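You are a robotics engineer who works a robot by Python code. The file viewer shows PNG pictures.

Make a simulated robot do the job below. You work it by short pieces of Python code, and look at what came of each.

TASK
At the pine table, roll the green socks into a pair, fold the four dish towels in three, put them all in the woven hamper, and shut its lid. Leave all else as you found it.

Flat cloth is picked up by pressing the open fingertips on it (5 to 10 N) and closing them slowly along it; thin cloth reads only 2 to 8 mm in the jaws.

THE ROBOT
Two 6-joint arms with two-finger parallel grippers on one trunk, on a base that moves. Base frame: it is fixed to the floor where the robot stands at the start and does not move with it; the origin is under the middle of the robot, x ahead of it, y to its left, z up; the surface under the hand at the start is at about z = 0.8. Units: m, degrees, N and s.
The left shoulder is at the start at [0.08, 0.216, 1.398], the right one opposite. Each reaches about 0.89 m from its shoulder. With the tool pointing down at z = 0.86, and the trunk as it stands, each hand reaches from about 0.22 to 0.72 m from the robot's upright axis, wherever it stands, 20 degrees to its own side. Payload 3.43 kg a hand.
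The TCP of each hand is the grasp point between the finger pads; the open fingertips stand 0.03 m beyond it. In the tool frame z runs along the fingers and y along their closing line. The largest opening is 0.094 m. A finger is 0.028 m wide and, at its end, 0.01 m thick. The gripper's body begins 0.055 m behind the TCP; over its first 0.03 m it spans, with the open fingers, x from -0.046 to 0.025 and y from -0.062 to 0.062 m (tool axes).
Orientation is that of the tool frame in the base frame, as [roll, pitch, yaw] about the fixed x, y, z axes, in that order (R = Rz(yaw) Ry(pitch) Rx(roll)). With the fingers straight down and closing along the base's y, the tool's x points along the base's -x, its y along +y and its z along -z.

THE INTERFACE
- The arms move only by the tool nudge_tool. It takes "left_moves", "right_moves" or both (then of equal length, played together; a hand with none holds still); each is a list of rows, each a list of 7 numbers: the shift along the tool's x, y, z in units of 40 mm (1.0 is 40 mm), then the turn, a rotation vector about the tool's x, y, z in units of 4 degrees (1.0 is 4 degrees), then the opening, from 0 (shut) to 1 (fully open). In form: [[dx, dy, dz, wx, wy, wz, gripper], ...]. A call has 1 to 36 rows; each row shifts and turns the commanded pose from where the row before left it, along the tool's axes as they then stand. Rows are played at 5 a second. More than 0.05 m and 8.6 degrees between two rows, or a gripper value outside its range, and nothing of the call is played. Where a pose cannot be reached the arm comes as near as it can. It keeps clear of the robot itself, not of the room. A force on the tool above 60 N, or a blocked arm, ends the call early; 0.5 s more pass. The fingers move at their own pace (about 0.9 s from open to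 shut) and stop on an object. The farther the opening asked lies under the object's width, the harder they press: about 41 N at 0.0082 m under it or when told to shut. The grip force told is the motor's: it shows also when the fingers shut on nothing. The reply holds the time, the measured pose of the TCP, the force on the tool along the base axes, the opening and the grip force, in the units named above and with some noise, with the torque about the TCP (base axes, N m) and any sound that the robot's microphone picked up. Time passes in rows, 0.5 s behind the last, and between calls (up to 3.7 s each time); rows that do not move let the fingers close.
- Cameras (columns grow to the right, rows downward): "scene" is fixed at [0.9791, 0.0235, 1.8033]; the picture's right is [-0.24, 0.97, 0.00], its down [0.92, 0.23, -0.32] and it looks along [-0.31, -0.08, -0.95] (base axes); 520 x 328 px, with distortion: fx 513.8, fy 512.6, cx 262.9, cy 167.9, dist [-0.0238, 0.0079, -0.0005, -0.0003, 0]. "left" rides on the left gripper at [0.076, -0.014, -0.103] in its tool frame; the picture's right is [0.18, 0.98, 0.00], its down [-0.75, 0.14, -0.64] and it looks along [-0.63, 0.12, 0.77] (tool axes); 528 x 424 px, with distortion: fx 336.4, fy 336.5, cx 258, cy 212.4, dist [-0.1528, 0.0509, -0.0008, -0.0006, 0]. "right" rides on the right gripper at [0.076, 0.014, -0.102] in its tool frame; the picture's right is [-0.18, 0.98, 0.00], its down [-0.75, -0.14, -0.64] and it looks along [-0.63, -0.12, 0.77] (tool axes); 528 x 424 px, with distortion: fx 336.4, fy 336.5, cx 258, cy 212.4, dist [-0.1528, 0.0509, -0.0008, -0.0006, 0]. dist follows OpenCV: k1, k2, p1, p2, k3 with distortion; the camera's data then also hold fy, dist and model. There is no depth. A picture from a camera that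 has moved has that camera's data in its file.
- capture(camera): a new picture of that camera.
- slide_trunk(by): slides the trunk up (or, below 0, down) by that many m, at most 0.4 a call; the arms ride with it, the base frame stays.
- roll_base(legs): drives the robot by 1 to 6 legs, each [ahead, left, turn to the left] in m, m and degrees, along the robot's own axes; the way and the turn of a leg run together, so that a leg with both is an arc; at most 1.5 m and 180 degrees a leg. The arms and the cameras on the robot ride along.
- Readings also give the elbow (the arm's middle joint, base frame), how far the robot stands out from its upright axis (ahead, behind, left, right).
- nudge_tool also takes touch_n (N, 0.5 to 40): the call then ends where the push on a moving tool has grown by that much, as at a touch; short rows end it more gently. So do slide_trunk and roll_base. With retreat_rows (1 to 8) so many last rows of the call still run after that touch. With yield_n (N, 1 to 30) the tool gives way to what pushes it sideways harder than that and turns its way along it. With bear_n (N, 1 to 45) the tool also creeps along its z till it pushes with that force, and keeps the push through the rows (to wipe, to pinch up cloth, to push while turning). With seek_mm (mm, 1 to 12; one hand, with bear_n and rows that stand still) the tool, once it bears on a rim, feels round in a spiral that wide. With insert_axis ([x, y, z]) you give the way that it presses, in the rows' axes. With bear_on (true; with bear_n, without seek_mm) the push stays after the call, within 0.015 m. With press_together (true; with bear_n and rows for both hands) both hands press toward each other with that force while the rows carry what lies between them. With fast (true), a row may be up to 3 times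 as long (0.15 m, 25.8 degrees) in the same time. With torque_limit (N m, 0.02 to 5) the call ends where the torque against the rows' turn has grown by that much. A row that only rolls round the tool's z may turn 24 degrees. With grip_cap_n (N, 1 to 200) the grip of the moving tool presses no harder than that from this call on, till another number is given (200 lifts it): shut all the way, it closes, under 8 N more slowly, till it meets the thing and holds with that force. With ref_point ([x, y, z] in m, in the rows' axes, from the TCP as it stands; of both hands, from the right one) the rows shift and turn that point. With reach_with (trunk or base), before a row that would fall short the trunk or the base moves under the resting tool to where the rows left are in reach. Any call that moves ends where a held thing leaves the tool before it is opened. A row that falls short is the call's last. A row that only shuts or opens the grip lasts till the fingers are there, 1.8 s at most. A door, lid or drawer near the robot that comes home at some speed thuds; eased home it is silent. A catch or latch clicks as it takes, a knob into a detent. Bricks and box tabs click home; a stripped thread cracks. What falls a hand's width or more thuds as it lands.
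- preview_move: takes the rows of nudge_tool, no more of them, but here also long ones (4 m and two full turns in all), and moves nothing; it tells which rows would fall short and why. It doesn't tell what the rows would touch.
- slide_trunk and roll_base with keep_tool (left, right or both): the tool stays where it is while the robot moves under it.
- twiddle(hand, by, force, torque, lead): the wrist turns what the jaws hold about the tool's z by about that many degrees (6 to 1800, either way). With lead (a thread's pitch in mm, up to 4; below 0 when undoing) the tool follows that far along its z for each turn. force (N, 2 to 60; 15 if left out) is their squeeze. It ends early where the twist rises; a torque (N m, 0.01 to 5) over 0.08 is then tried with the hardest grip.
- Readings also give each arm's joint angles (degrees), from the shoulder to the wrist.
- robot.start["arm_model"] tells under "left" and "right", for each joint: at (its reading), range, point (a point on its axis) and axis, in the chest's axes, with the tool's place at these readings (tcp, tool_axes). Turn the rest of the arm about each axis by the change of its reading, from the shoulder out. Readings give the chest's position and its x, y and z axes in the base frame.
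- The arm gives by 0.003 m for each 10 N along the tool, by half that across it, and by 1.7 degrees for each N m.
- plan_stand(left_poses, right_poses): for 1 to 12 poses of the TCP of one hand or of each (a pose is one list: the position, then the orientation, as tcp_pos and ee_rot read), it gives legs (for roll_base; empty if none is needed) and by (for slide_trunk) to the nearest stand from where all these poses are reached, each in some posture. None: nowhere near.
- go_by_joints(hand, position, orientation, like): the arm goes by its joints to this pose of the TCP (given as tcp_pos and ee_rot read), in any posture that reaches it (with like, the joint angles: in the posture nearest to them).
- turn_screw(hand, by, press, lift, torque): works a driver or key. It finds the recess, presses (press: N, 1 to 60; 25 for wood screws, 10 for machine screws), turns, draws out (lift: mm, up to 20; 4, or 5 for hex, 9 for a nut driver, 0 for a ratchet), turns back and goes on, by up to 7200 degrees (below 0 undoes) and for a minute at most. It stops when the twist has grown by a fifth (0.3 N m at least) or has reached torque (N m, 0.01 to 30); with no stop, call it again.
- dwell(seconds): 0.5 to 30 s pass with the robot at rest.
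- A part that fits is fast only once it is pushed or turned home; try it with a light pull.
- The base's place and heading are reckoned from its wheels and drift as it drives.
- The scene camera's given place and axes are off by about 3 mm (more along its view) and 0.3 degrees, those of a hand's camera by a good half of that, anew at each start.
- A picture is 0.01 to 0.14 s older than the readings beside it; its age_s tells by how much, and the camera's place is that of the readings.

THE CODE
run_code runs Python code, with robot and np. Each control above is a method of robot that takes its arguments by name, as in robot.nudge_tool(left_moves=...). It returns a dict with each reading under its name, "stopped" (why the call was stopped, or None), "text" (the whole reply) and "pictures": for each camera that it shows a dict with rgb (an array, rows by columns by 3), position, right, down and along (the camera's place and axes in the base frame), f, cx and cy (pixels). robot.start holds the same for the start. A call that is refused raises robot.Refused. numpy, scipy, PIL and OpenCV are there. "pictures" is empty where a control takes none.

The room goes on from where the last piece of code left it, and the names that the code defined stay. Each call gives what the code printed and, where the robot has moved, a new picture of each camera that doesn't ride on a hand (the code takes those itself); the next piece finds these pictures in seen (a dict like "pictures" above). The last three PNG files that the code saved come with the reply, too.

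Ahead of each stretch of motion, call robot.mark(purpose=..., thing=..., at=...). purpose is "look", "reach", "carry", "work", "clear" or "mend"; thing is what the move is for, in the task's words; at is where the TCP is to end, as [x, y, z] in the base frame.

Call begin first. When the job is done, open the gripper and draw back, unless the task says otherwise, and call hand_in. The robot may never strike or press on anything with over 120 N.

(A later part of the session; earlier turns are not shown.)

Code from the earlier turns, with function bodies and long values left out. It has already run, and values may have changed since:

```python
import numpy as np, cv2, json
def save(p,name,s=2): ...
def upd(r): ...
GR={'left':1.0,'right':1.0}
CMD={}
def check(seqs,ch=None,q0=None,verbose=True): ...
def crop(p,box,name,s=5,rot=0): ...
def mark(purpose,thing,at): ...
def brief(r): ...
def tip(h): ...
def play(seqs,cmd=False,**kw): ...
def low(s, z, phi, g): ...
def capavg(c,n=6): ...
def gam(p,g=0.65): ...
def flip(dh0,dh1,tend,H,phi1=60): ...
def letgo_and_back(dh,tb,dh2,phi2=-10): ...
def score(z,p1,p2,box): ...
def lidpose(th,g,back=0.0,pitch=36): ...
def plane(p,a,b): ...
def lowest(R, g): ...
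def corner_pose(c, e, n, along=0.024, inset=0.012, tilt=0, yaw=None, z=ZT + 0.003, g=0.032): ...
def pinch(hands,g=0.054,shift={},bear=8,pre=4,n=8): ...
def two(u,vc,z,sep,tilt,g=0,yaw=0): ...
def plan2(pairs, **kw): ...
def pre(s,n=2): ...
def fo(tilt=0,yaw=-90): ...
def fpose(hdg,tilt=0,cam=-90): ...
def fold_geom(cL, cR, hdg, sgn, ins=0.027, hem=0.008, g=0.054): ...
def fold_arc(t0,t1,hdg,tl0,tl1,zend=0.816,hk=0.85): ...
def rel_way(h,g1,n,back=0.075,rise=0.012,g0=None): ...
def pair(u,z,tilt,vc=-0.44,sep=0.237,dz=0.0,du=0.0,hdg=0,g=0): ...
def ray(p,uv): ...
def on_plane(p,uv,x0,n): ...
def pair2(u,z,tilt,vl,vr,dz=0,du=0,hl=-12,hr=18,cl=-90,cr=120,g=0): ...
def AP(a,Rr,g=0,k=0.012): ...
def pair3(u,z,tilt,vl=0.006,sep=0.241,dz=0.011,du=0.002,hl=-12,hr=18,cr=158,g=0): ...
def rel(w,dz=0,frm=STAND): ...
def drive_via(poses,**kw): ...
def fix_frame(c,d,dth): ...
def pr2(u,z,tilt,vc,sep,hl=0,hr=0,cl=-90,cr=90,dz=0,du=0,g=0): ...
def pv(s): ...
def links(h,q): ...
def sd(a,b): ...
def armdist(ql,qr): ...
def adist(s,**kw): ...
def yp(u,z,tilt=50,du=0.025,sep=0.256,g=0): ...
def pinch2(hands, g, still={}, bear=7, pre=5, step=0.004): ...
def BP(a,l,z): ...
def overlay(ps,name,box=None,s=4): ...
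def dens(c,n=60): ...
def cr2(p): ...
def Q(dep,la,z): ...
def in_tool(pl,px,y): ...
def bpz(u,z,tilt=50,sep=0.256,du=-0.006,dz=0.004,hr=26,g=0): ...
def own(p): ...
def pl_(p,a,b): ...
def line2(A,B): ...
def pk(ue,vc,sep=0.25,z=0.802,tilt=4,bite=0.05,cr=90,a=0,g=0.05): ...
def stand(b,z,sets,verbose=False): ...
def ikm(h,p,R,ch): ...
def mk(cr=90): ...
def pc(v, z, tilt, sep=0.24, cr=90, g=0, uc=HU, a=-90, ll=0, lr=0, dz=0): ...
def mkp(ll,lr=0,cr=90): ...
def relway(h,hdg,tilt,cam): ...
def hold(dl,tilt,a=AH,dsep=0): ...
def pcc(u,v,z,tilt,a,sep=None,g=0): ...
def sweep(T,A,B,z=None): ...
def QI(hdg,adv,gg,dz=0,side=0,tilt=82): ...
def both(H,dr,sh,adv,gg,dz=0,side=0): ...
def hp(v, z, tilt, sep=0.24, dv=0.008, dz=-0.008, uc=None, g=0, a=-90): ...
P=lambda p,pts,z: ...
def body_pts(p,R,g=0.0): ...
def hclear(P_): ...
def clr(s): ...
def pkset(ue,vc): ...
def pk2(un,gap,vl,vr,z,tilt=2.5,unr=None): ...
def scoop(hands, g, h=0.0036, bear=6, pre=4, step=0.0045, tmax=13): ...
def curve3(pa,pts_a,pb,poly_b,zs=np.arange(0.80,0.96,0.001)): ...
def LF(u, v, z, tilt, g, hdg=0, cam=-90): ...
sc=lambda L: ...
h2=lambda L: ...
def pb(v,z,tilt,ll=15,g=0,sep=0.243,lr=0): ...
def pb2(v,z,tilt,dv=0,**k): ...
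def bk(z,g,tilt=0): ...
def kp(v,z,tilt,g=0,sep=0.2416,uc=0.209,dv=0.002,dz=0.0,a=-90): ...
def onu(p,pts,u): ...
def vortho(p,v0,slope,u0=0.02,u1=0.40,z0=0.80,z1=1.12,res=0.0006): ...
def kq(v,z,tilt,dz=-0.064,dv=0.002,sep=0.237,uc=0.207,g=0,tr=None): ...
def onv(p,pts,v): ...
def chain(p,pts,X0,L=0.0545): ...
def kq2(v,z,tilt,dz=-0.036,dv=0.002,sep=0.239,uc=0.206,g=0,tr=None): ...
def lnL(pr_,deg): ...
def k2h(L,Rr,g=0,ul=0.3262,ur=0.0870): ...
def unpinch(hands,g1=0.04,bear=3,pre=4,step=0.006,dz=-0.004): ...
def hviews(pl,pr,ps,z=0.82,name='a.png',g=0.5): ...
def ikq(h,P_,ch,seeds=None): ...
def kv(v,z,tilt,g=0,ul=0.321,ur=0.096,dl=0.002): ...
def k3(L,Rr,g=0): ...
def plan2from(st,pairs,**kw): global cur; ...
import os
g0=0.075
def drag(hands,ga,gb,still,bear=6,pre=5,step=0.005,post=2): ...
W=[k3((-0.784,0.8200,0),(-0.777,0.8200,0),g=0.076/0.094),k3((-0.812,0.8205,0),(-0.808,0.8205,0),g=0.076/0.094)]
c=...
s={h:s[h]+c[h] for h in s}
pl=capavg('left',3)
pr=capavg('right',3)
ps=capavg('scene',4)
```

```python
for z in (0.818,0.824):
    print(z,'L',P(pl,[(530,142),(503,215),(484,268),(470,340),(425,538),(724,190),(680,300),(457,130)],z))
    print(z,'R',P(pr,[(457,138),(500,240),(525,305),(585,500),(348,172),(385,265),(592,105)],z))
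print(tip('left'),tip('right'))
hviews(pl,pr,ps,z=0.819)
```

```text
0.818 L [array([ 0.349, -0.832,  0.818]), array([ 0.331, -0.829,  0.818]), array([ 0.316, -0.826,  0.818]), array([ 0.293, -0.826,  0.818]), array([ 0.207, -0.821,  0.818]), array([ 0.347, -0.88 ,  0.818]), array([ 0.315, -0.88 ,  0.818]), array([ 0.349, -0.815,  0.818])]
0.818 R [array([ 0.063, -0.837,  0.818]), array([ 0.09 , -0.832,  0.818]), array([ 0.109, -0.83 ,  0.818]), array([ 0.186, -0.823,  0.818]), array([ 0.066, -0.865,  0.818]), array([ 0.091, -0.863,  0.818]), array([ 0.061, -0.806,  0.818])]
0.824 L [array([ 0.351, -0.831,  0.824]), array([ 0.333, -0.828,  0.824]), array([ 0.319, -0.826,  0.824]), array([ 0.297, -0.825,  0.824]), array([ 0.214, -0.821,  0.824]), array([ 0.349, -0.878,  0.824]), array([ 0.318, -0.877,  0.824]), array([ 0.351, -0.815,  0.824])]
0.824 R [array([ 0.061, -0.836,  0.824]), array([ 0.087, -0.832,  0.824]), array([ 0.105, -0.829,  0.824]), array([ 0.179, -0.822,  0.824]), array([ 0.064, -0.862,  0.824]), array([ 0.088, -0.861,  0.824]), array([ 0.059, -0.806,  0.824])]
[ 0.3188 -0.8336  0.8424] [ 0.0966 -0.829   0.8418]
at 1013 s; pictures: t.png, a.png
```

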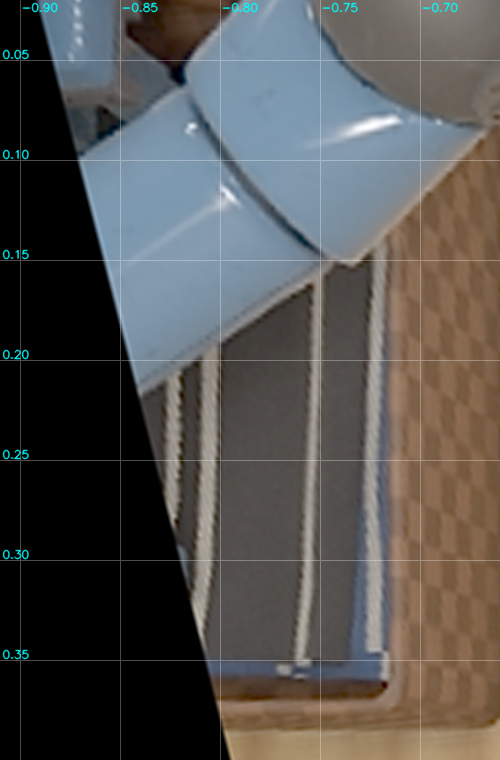

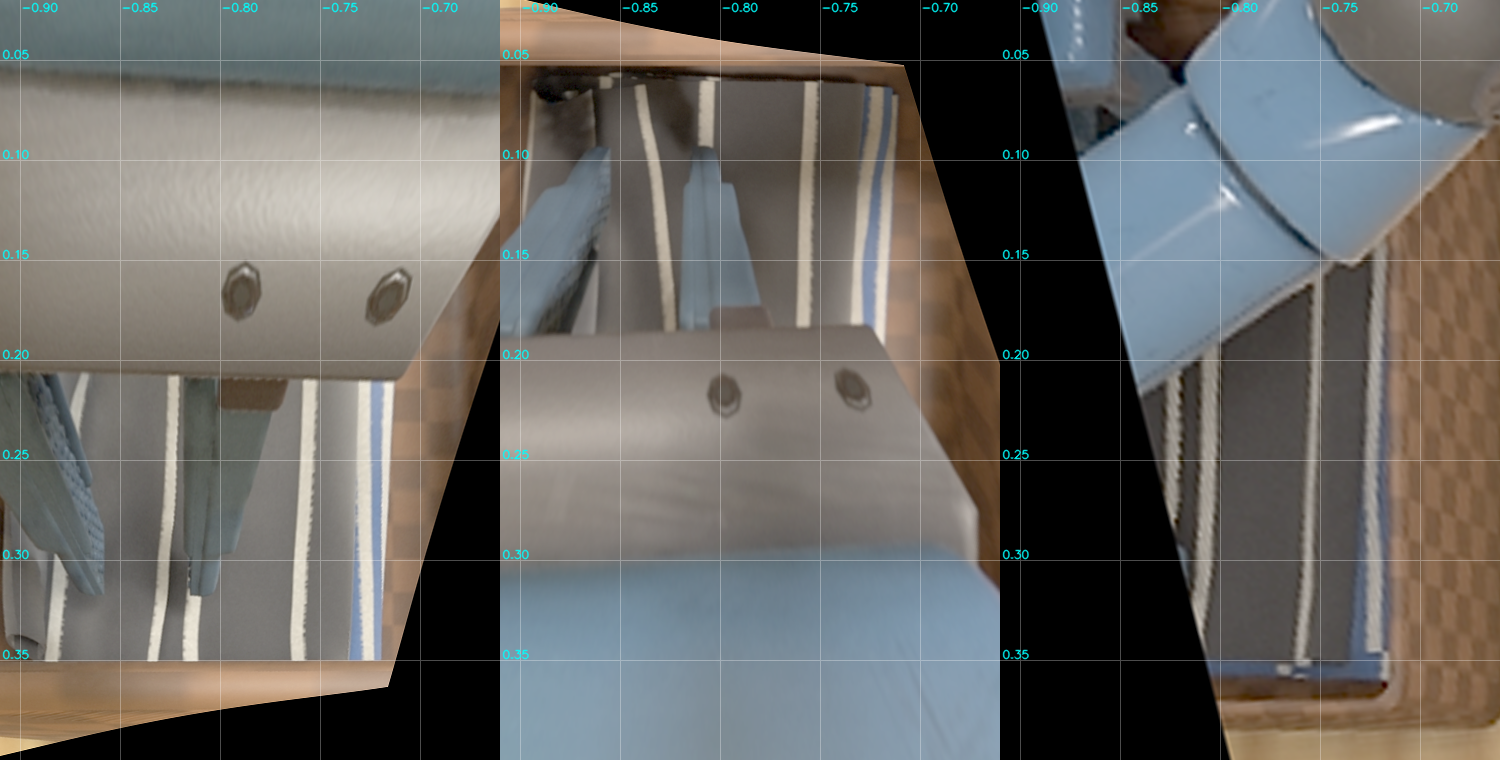

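```python
g=0.034/0.094
W=[k3((-0.772,0.845,0),(-0.768,0.845,0),g=g),k3((-0.769,0.819,0),(-0.765,0.819,0),g=g)]
s=plan2(W,v=0.018,w=4,rnd=0.8); check(s); print(clr(s),min(adist(s)))
mark('mend','black dish towel',[0.319,-0.745,0.845])
r=play(s)
rows=lambda k:[[0,0,0,0,0,0,g]]*4+[[0,k*0.1,0,0,0,0,g]]*6
r=upd(robot.nudge_tool(left_moves=rows(-1),right_moves=rows(1),bear_n=4)); CMD.clear(); brief(r)
W=[k3((-0.747,0.845,1),(-0.743,0.845,1),g=g),k3((-0.812,0.848,1),(-0.815,0.848,1),g=0.042/0.094)]
s=plan2(W,v=0.018,w=4,rnd=0.8); check(s); print(clr(s),min(adist(s)))
r=play(s)
pl=capavg('left',3); pr=capavg('right',3); ps=capavg('scene',4)
save(gam(pl,0.55),'l.png',2); save(gam(pr,0.5),'r.png',2); hviews(pl,pr,ps,z=0.819); os.utime('l.png'); os.utime('r.png'); os.utime('a.png')
```

```text
left 6 rows; worst err 0.0000 at 0 qmin [  11.   34.    0.   48.   -0.  -98. -126.] qmax [  14.   43.    0.   63.    1.  -90. -124.] end [  14.   34.    0.   60.   -0.  -94. -126.]
right 6 rows; worst err 0.0000 at 1 qmin [-39.  39.   0.  45.  -1. -94. -33.] qmax [-35.  45.   0.  55.   0. -88. -29.] end [-39.  39.   0.  51.   0. -90. -29.]
{'left': 0.025, 'right': 0.014} 0.177
t 1014.4 stopped: None
  left [ 0.3193 -0.7683  0.8483] z [-0.  0. -1.] y [-0. -1. -0.] F [-0.6 -1.8  0.3] gap 0.0345 gf 0.1 q [14, 34, 0, 60, 0, -94, -126]
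  right [ 0.097  -0.7652  0.8496] z [ 0.  0. -1.] y [-0.  1.  0.] F [-0.4 -0.   0.5] gap 0.0342 gf 0.1 q [-39, 39, 0, 51, 0, -90, -29]
  base [ -0.236  -0.329 -67.9  ] chest z 1.351
  | stops so far: 1
t 1016.8 stopped: None
  left [ 0.3184 -0.7446  0.8429] z [ 0. -0. -1.] y [-0. -1. -0.] F [ 0.  -3.9  5.8] gap 0.0345 gf 0.5 q [16, 30, 0, 66, 0, -95, -128]
  right [ 0.0966 -0.741   0.8429] z [ 0. -0. -1.] y [ 0.  1. -0.] F [-1.3 -3.9  3.8] gap 0.0339 gf 0.0 q [-41, 36, 0, 54, 0, -90, -27]
  base [ -0.236  -0.329 -67.9  ] chest z 1.351
  | stops so far: 1
left 7 rows; worst err 0.0000 at 4 qmin [  12.   30.    0.   53.    0.  -99. -128.] qmax [  16.   41.    0.   70.    1.  -93. -124.] end [  12.   41.    0.   53.    1.  -93. -124.]
right 7 rows; worst err 0.0000 at 4 qmin [-41.  36.   0.  45.  -1. -95. -33.] qmax [-35.  45.   0.  59.  -0. -89. -27.] end [-35.  45.   0.  45.  -1. -89. -33.]
{'left': 0.022, 'right': 0.017} 0.173
t 1018.7 stopped: None
  left [ 0.3195 -0.8115  0.8756] z [ 0.   -0.01 -1.  ] y [ 0.01 -1.    0.01] F [ 0.3  1.  -1. ] gap 0.0423 gf 0.0 q [12, 41, 0, 53, 0, -93, -124]
  right [ 0.0974 -0.8147  0.876 ] z [-0.01 -0.01 -1.  ] y [-0.    1.   -0.01] F [-0.4  2.2 -1.2] gap 0.0412 gf 0.0 q [-35, 45, 0, 45, -1, -89, -33]
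  base [ -0.236  -0.329 -67.9  ] chest z 1.3509
  | stops so far: 1
at 1019 s; pictures: scene, a.png, l.png, r.png
```

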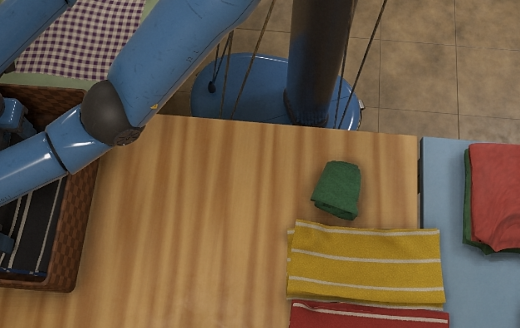

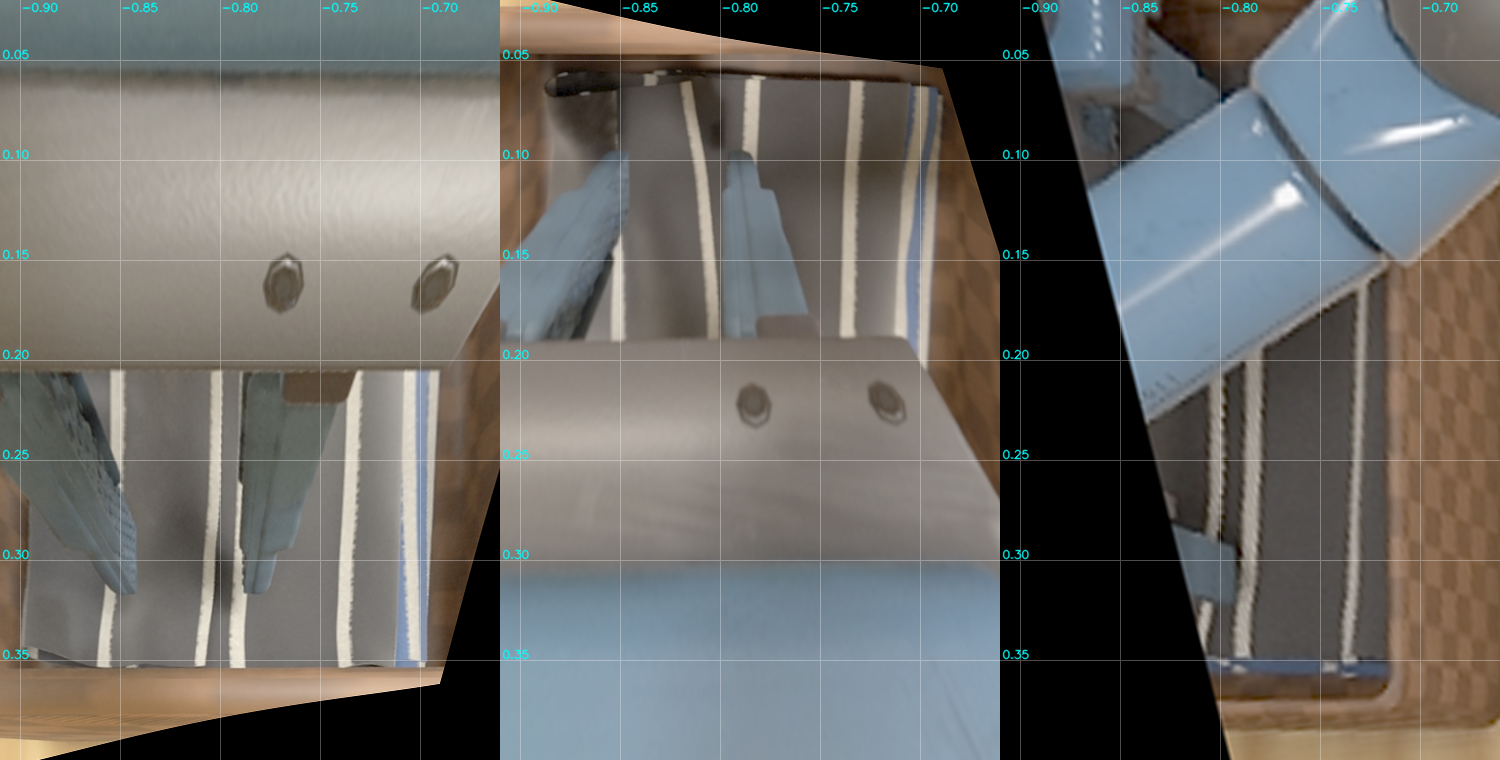

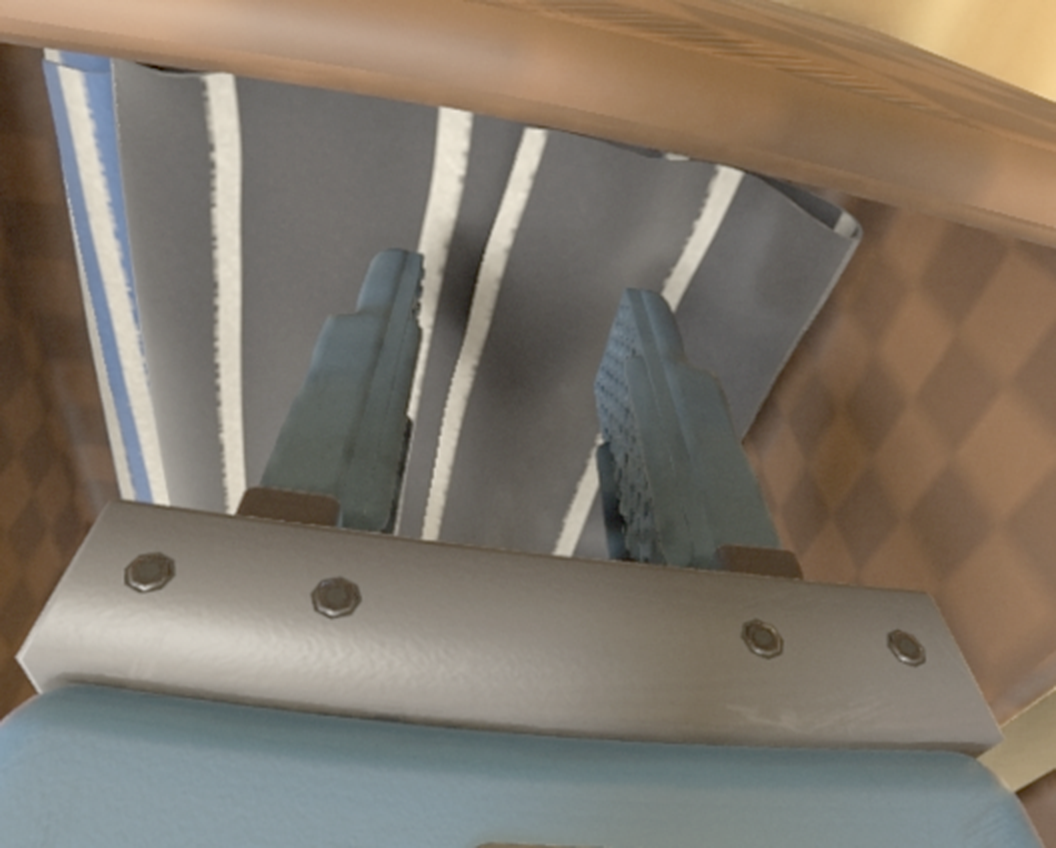

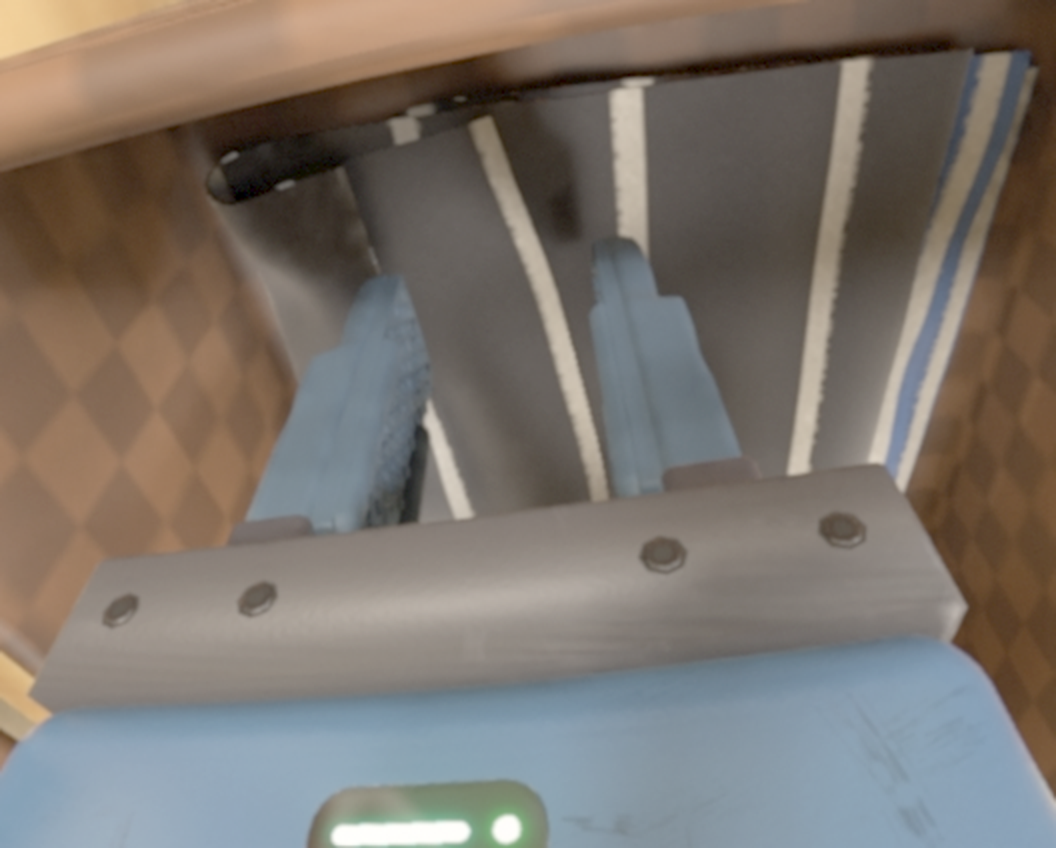

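```python
g0=0.042
def hw(g,z,fl=-0.836,fr=-0.839,tilt=0,gc=None):
    gg=max(g,0.003); gc=g if gc is None else gc
    return k2h((fl+gg/2,z,tilt),(fr+gg/2,z,tilt),g=gc/0.094,ul=0.318,ur=0.097)
W=[hw(g0,0.826),hw(g0,0.8152)]
s=plan2(W,v=0.008,w=4,rnd=0.7); check(s); print(clr(s),min(adist(s)))
mark('mend','black dish towel',W[-1][0][0])
r=play(s); print(tip('left'),tip('right'))
pl=capavg('left',3); pr=capavg('right',3)
save(gam(pl,0.55),'l.png',2); save(gam(pr,0.5),'r.png',2)
```

```text
left 5 rows; worst err 0.0000 at 2 qmin [  11.   41.    0.   43.   -0.  -92. -123.] qmax [  12.   43.    0.   51.    0.  -86. -123.] end [  11.   43.    0.   43.   -0.  -86. -123.]
right 5 rows; worst err 0.0000 at 0 qmin [-35.  45.   0.  33.  -1. -88. -33.] qmax [-34.  48.   0.  43.   0. -81. -33.] end [-34.  48.   0.  33.   0. -81. -33.]
{'left': 0.022, 'right': 0.01} 0.186
t 1020.0 stopped: None
  left [ 0.3183 -0.8148  0.8455] z [-0. -0. -1.] y [-0. -1.  0.] F [-0.9 -3.9  2.3] gap 0.0423 gf 0.0 q [11, 43, 0, 44, 0, -86, -124]
  right [ 0.0972 -0.8182  0.8448] z [ 0.  0. -1.] y [0. 1. 0.] F [-1.   0.3  1.9] gap 0.0412 gf 0.0 q [-34, 48, 0, 33, 0, -81, -33]
  base [ -0.236  -0.329 -67.9  ] chest z 1.3509
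  | stops so far: 1
[ 0.3183 -0.8149  0.8155] [ 0.0972 -0.8181  0.8148]
at 1020 s; pictures: scene, l.png, r.png
```

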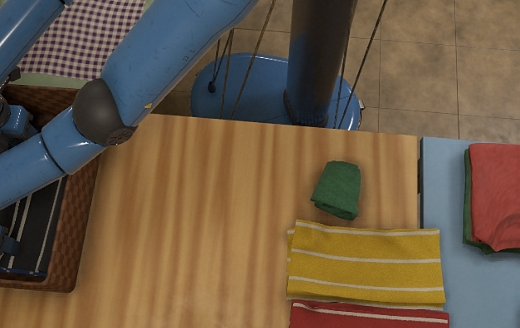

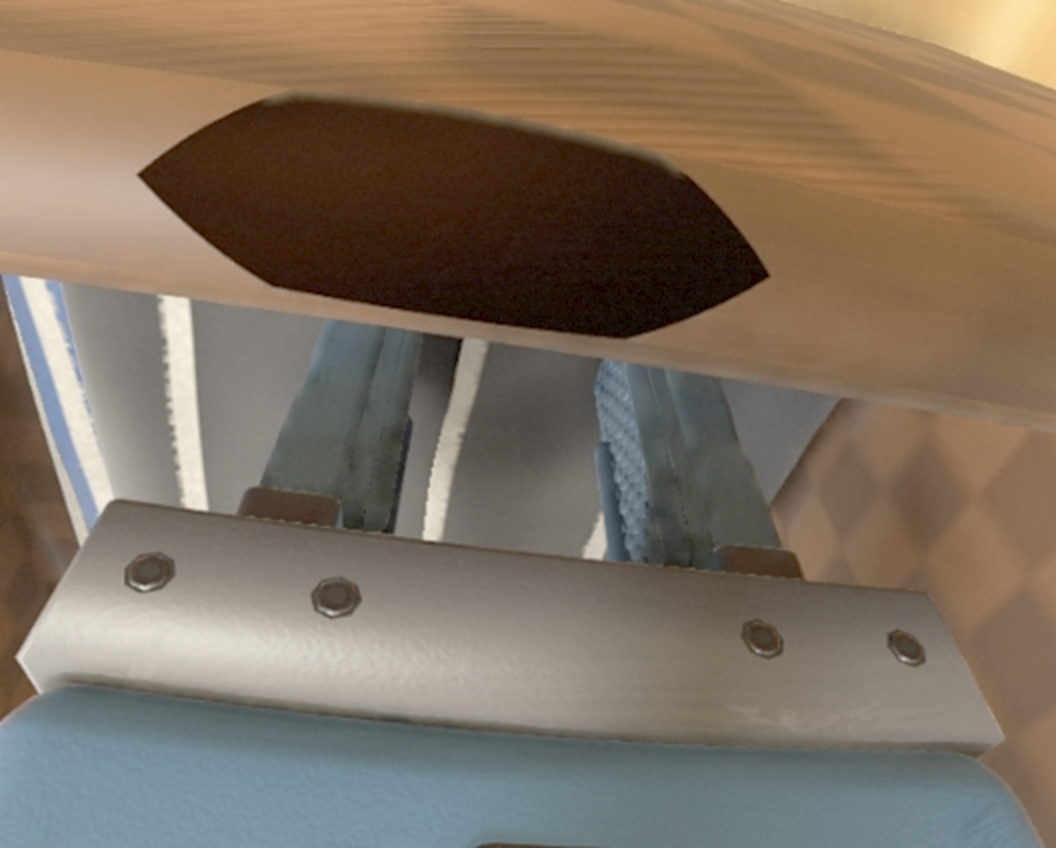

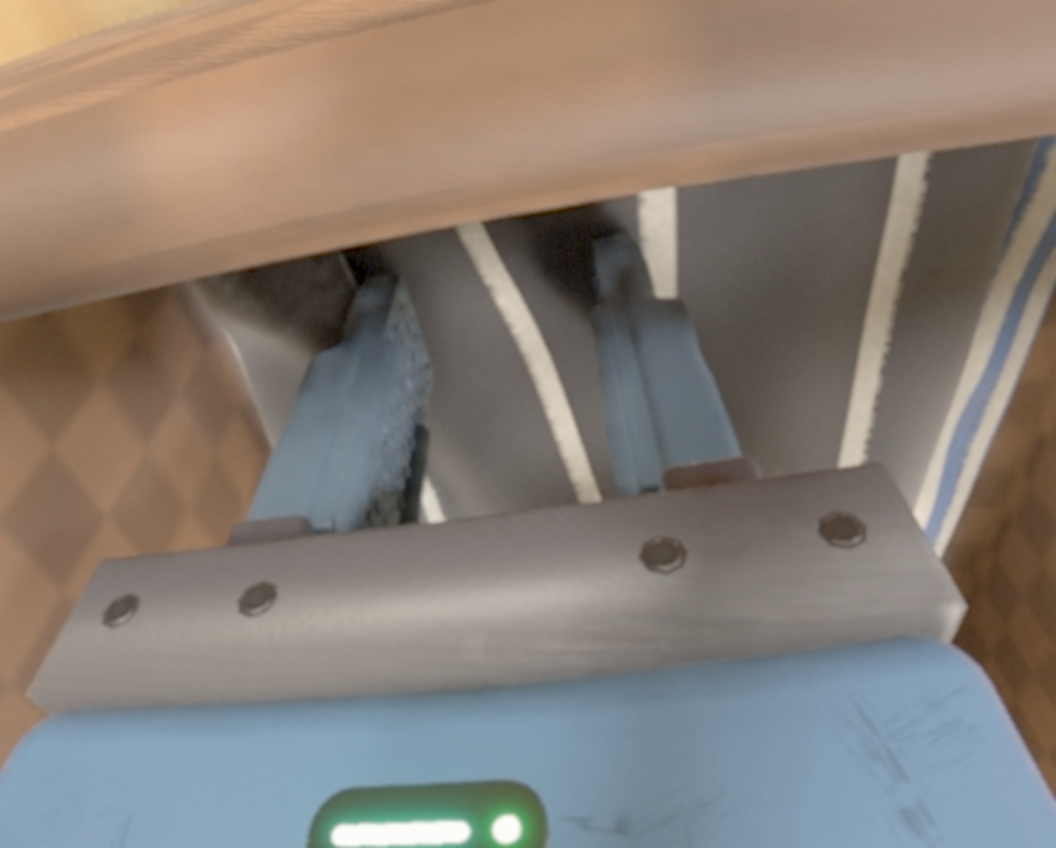

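```python
def close_rows(hands,ga,gb,still,step=0.004,post=2,shut=False):
    n=max(1,int(round(abs(ga-gb)/step))); gs=np.linspace(ga,gb,n+1); mv={}
    for h in hands:
        k=still.get(h,0); rows=[]
        for a,b_ in zip(gs[:-1],gs[1:]): rows.append([0,float(k*(a-b_)/2/0.04),0,0,0,0,float(b_/0.094)])
        if shut: rows+=[[0,k*0.002/0.04,0,0,0,0,0]]*2+[[0,0,0,0,0,0,0]]*post
        else: rows+=[[0,0,0,0,0,0,gb/0.094]]*post
        mv[h+'_moves']=rows
    r=upd(robot.nudge_tool(**mv))
    for h in hands: GR[h]=0 if shut else gb/0.094; CMD.pop(h,None)
    brief(r); return r
r=close_rows(['left','right'],0.042,0.018,{'left':1,'right':-1},post=1)
pl=capavg('left',3); pr=capavg('right',3)
save(gam(pl,0.55),'l.png',2); save(gam(pr,0.5),'r.png',2)
```

```text
t 1021.8 stopped: None
  left [ 0.3185 -0.8263  0.8448] z [-0. -0. -1.] y [-0. -1.  0.] F [-1.1 -1.   0.4] gap 0.018 gf 0.6 q [11, 46, 0, 37, 0, -83, -123]
  right [ 0.097  -0.8298  0.8449] z [-0.  0. -1.] y [0.01 1.   0.  ] F [-1.   1.   0.7] gap 0.0171 gf 0.5 q [-34, 51, 0, 26, 0, -78, -34]
  base [ -0.236  -0.329 -67.9  ] chest z 1.3509
  | stops so far: 1
at 1022 s; pictures: scene, l.png, r.png
```

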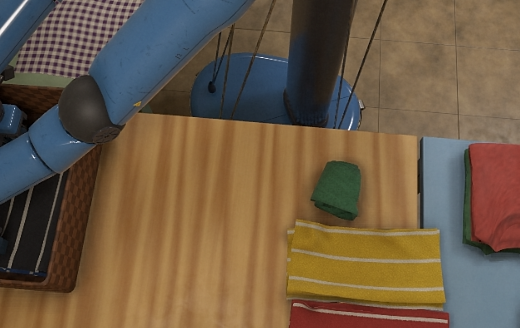

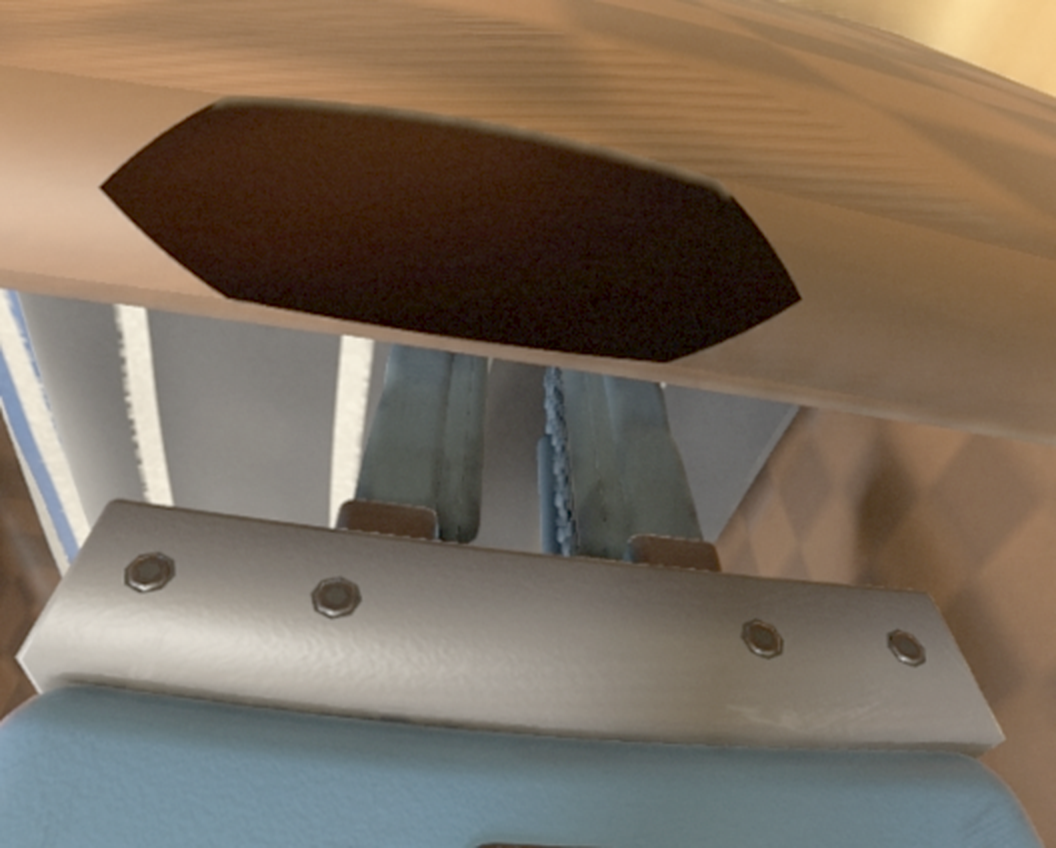

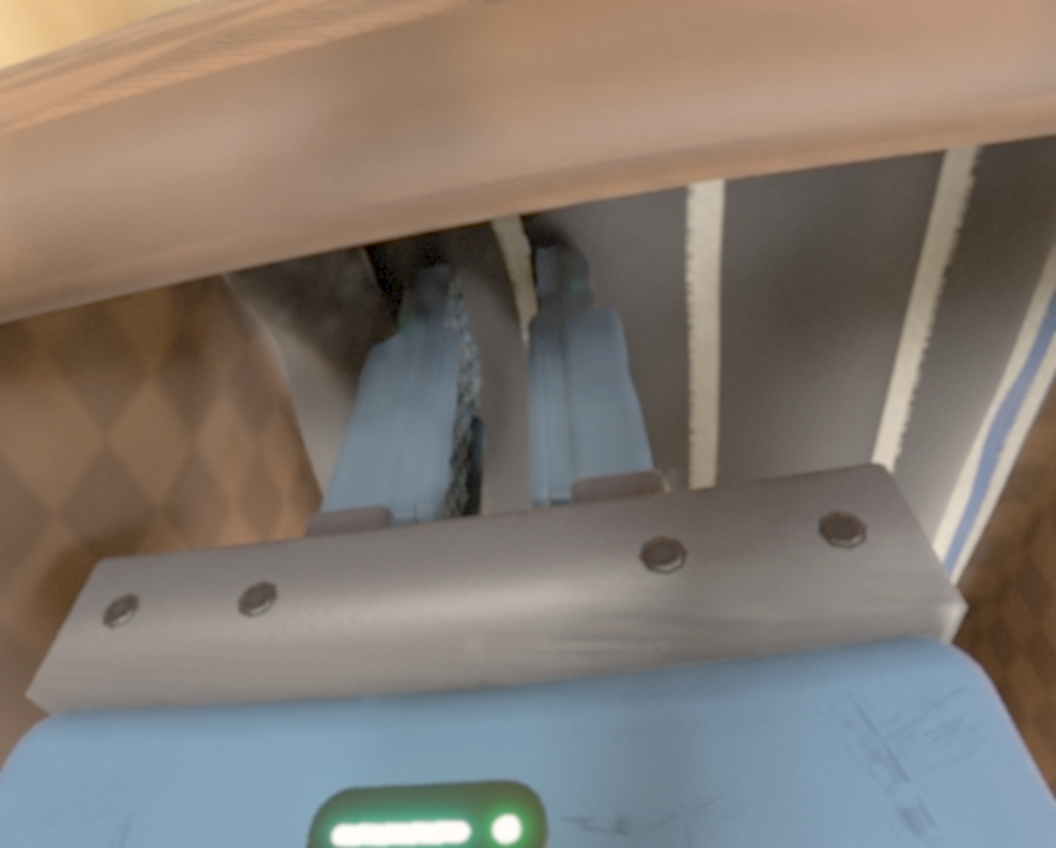

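```python
r=close_rows(['left','right'],0.018,0.012,{'left':1,'right':-1},step=0.003,post=3,shut=True)
W=[k2h((-0.830,0.832,4),(-0.833,0.832,4),ul=0.318,ur=0.097),k2h((-0.818,0.858,10),(-0.820,0.858,10),ul=0.318,ur=0.097)]
s=plan2(W,v=0.011,w=4,rnd=0.7); check(s); print(clr(s),min(adist(s)))
mark('mend','black dish towel',W[-1][0][0])
r=play(s)
pl=capavg('left',3); pr=capavg('right',3)
save(gam(pl,0.55),'l.png',2); save(gam(pr,0.5),'r.png',2)
```

```text
t 1023.2 stopped: None
  left [ 0.3185 -0.8338  0.8456] z [-0. -0. -1.] y [-0. -1.  0.] F [-1.1 -0.2 -0.9] gap 0.0017 gf 40.8 q [10, 49, 0, 32, 0, -80, -123]
  right [ 0.0974 -0.8362  0.8449] z [-0.  0. -1.] y [0. 1. 0.] F [-0.7  1.3  0.3] gap 0.0023 gf 8.8 q [-33, 55, 0, 19, 0, -74, -35]
  base [ -0.236  -0.329 -67.9  ] chest z 1.3509
  | stops so far: 1
left 6 rows; worst err 0.0000 at 2 qmin [  11.   35.    0.   37.    1.  -91. -125.] qmax [  13.   46.    0.   64.    6.  -83. -123.] end [  13.   35.    0.   64.    6.  -91. -125.]
right 6 rows; worst err 0.0000 at 3 qmin [-38.  40.   0.  28.  -9. -90. -34.] qmax [-33.  51.   0.  55.  -1. -79. -31.] end [-38.  40.   0.  55.  -9. -90. -31.]
{'left': 0.016, 'right': 0.013} 0.181
t 1024.8 stopped: None
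  left [ 0.3178 -0.8124  0.8869] z [ 0.   -0.18 -0.98] y [-0.   -0.98  0.18] F [-0.7 -1.5 -0.9] gap 0.0017 gf 41.0 q [13, 34, 0, 65, 6, -91, -125]
  right [ 0.0966 -0.8155  0.8879] z [ 0.01 -0.18 -0.98] y [-0.    0.98 -0.18] F [-1.  -0.6 -2.6] gap 0.0023 gf 9.0 q [-38, 40, 0, 56, -8, -90, -31]
  base [ -0.236  -0.329 -67.9  ] chest z 1.3509
  | stops so far: 1
at 1025 s; pictures: scene, l.png, r.png
```

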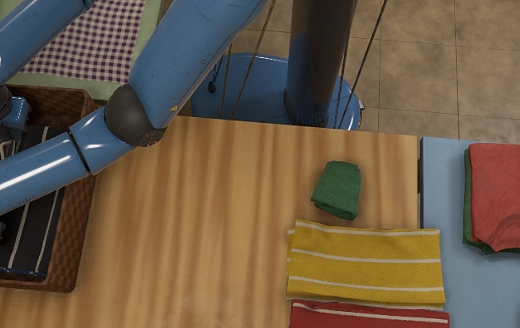

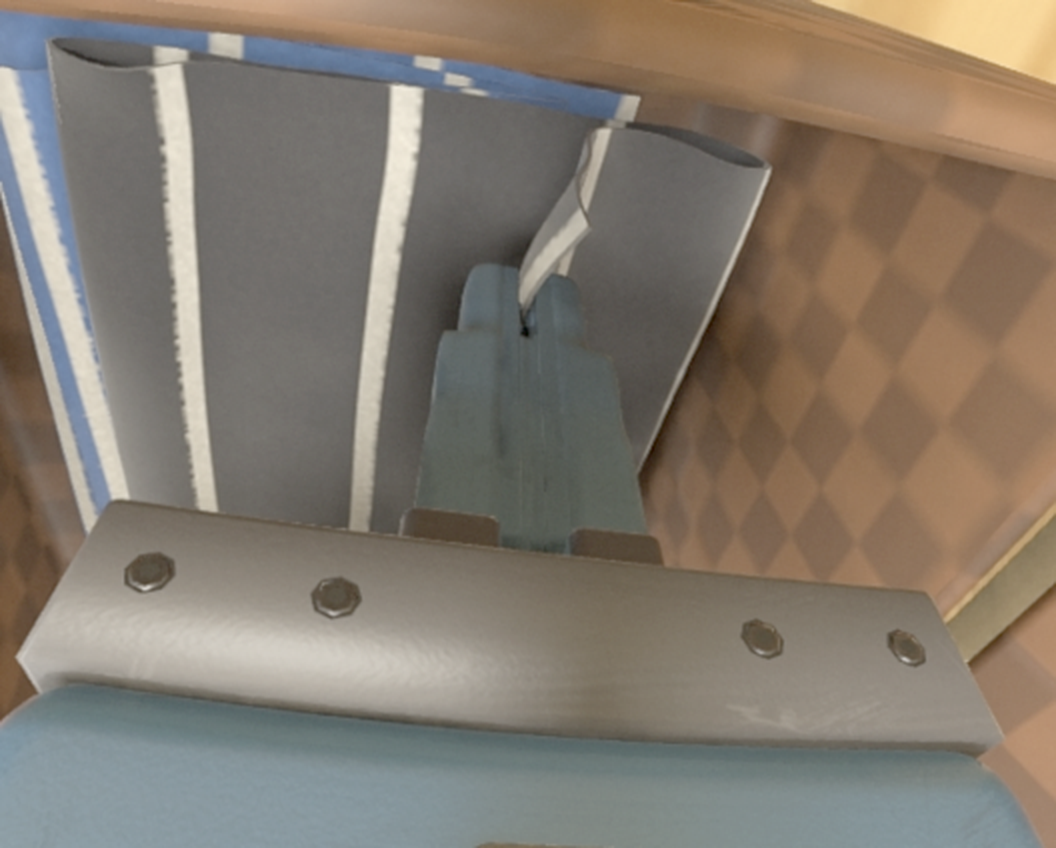

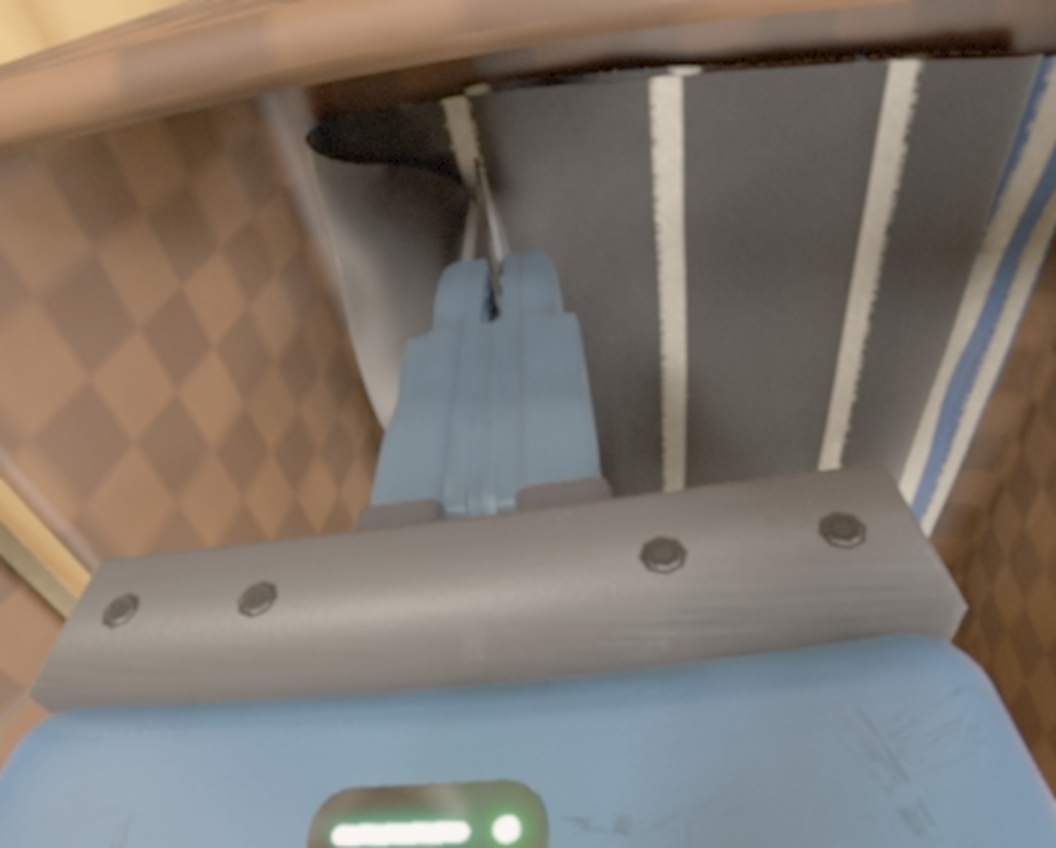

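```python
def k4(v,z,t,g=0,dl=-0.003): return k2h((v+dl,z,t),(v,z,t),g=g/0.094,ul=0.318,ur=0.097)
W=[k4(-0.78,0.857,3),k4(-0.745,0.846,-5),k4(-0.733,0.832,-9)]
s=plan2(W,v=0.012,w=4,rnd=0.8); check(s); print(clr(s),min(adist(s)))
mark('work','black dish towel',W[-1][0][0])
r=play(s)
pl=capavg('left',3); pr=capavg('right',3); ps=capavg('scene',4)
save(gam(pl,0.55),'l.png',2); save(gam(pr,0.5),'r.png',2); crop(gam(ps,0.5),(0,100,90,290),'s.png',6)
```

```text
left 9 rows; worst err 0.0000 at 5 qmin [  13.   33.    0.   61.   -5. -103. -127.] qmax [  14.   35.    0.   66.    5.  -92. -125.] end [  14.   34.    0.   61.   -5. -103. -127.]
right 9 rows; worst err 0.0000 at 8 qmin [-39.  39.   0.  52.  -8. -97. -31.] qmax [-38.  40.   0.  58.   8. -91. -29.] end [-38.  39.   0.  52.   8. -96. -29.]
{'left': 0.027, 'right': 0.02} 0.177
t 1027.2 stopped: None
  left [ 0.3177 -0.7407  0.8615] z [-0.01  0.16 -0.99] y [ 0.   -0.99 -0.16] F [-0.4 -1.9  0.9] gap 0.0017 gf 41.1 q [14, 34, 0, 61, -5, -103, -126]
  right [ 0.0972 -0.7372  0.8612] z [ 0.    0.15 -0.99] y [0.   0.99 0.15] F [-2.9 -1.4  1.5] gap 0.0023 gf 8.8 q [-39, 39, 0, 52, 8, -96, -29]
  base [ -0.236  -0.329 -67.9  ] chest z 1.351
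  | stops so far: 1
at 1027 s; pictures: scene, l.png, r.png, s.png
```

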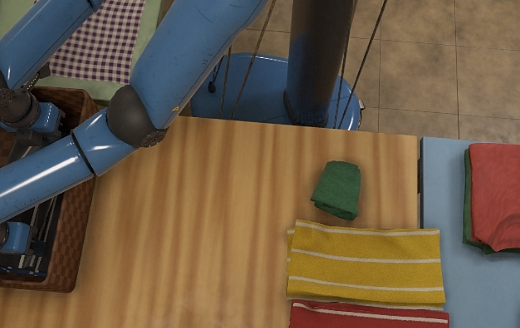

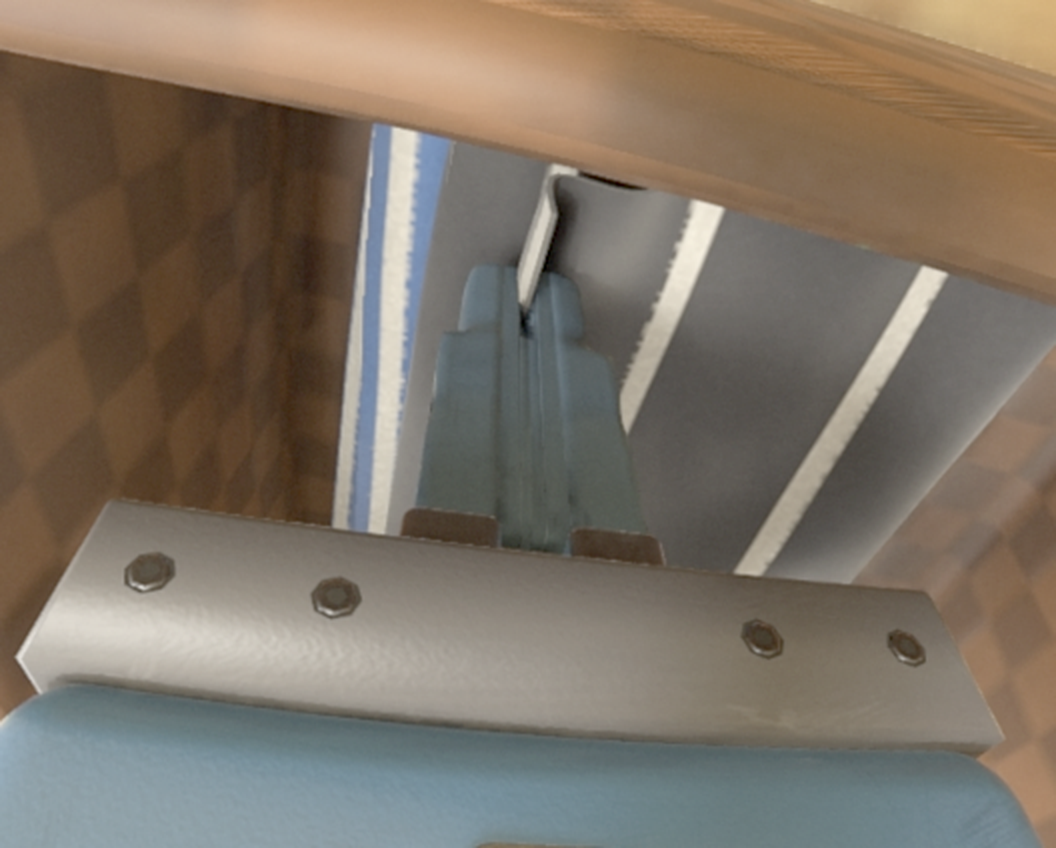

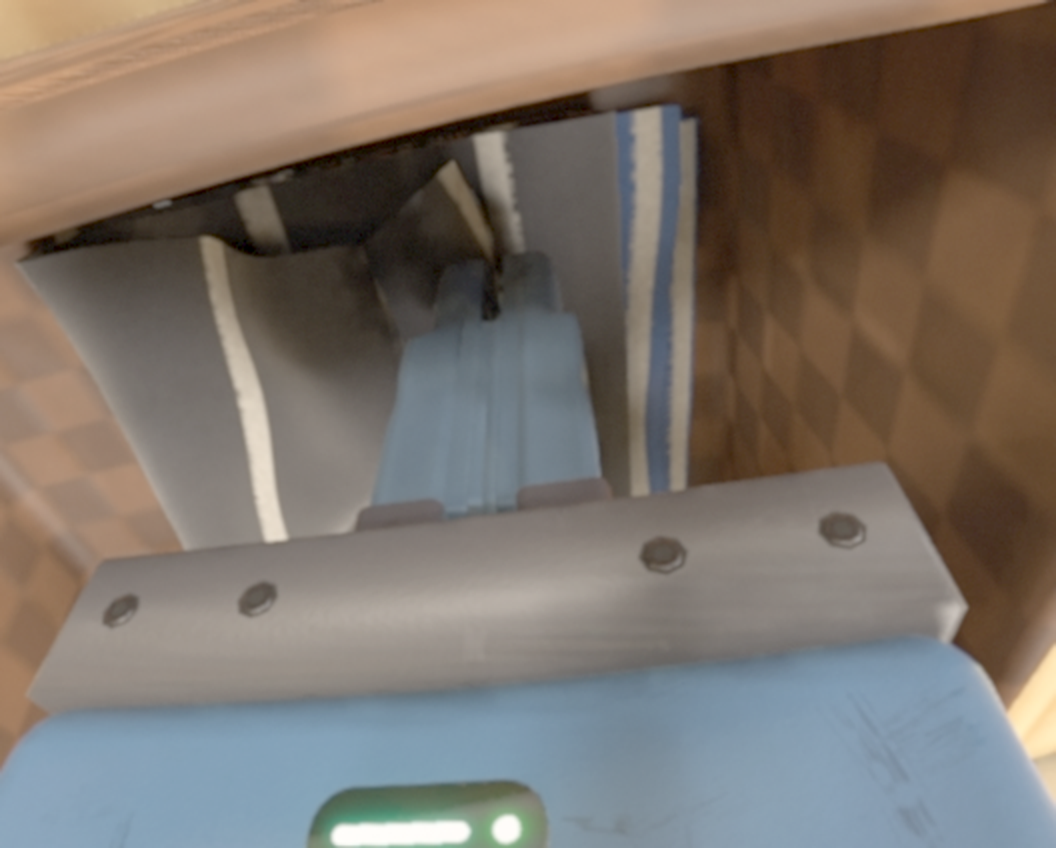

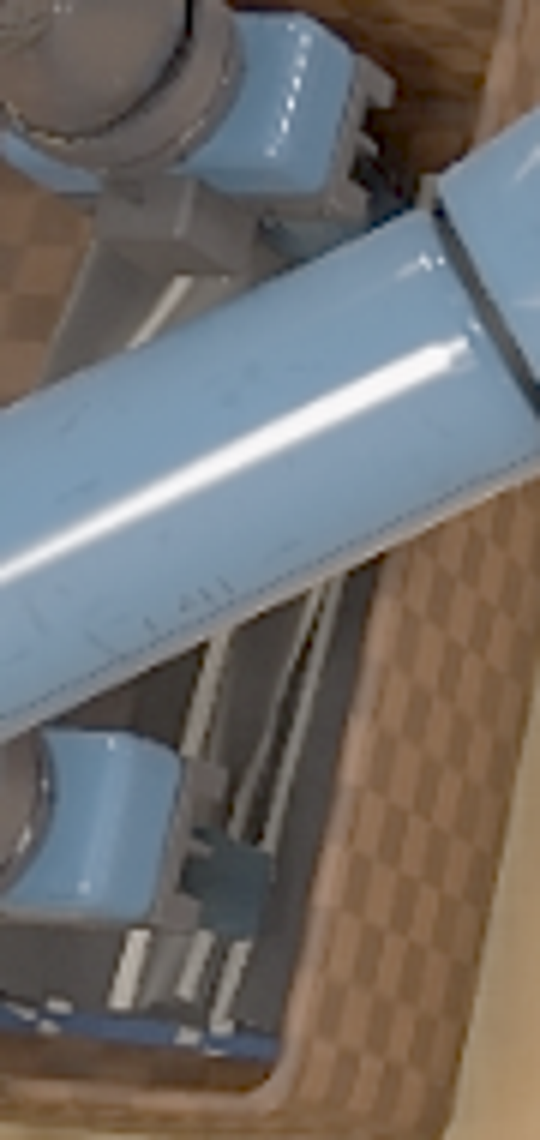

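```python
a=plan2([k4(-0.731,0.826,-11)],v=0.006,w=3,rnd=0.3)
s={h:a[h]+[(a[h][-1][0],a[h][-1][1],0.014/0.094)]*3 for h in a}
c=plan2from((s['left'][-1],s['right'][-1]),[k4(-0.703,0.8255,-21,14),k4(-0.704,0.85,-21,14),k4(-0.735,0.93,-5,30),k4(-0.76,0.965,12,40)],v=0.016,w=5,rnd=0.6)
s={h:s[h]+c[h] for h in s}
check(s); print(clr(s),min(adist(s)))
mark('clear','black dish towel',s['left'][-1][0])
r=play(s)
pl=capavg('left',3); pr=capavg('right',3); ps=capavg('scene',4)
save(gam(pl,0.55),'l.png',2); save(gam(pr,0.5),'r.png',2); hviews(pl,pr,ps,z=0.82); os.utime('l.png'); os.utime('r.png'); os.utime('a.png')
```

```text
left 18 rows; worst err 0.0082 at 13 qmin [  13.   31.    0.   53.  -12. -115. -128.] qmax [  18.   37.    0.   91.    8. -102. -126.] end [  18.   31.    0.   91.    8. -112. -126.]
right 18 rows; worst err 0.0000 at 8 qmin [ -44.   37.    0.   44.  -12. -112.  -31.] qmax [-37.  42.   0.  79.  18. -95. -26.] end [ -44.   37.    0.   79.  -12. -111.  -29.]
{'left': 0.02, 'right': 0.003} 0.173
left hand would fall short: row 13, 14 (row 13: joint 5 at its end (1 is at the shoulder); short by 0.015 m and 3.0 degrees; another posture of the arm reaches the last pose; with reach_with the robot looks for a place from which the rows are in reach)
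Traceback (most recent call last):
  File "code410", line 7, in <module>
    r=play(s)
  File "code38", line 6, in play
    if 'every row is in reach' not in t and not kw.get('force'): print(t); raise RuntimeError('preview')
                                                                           ^^^^^^^^^^^^^^^^^^^^^^^^^^^^^
RuntimeError: preview
at 1027 s; pictures: scene
```

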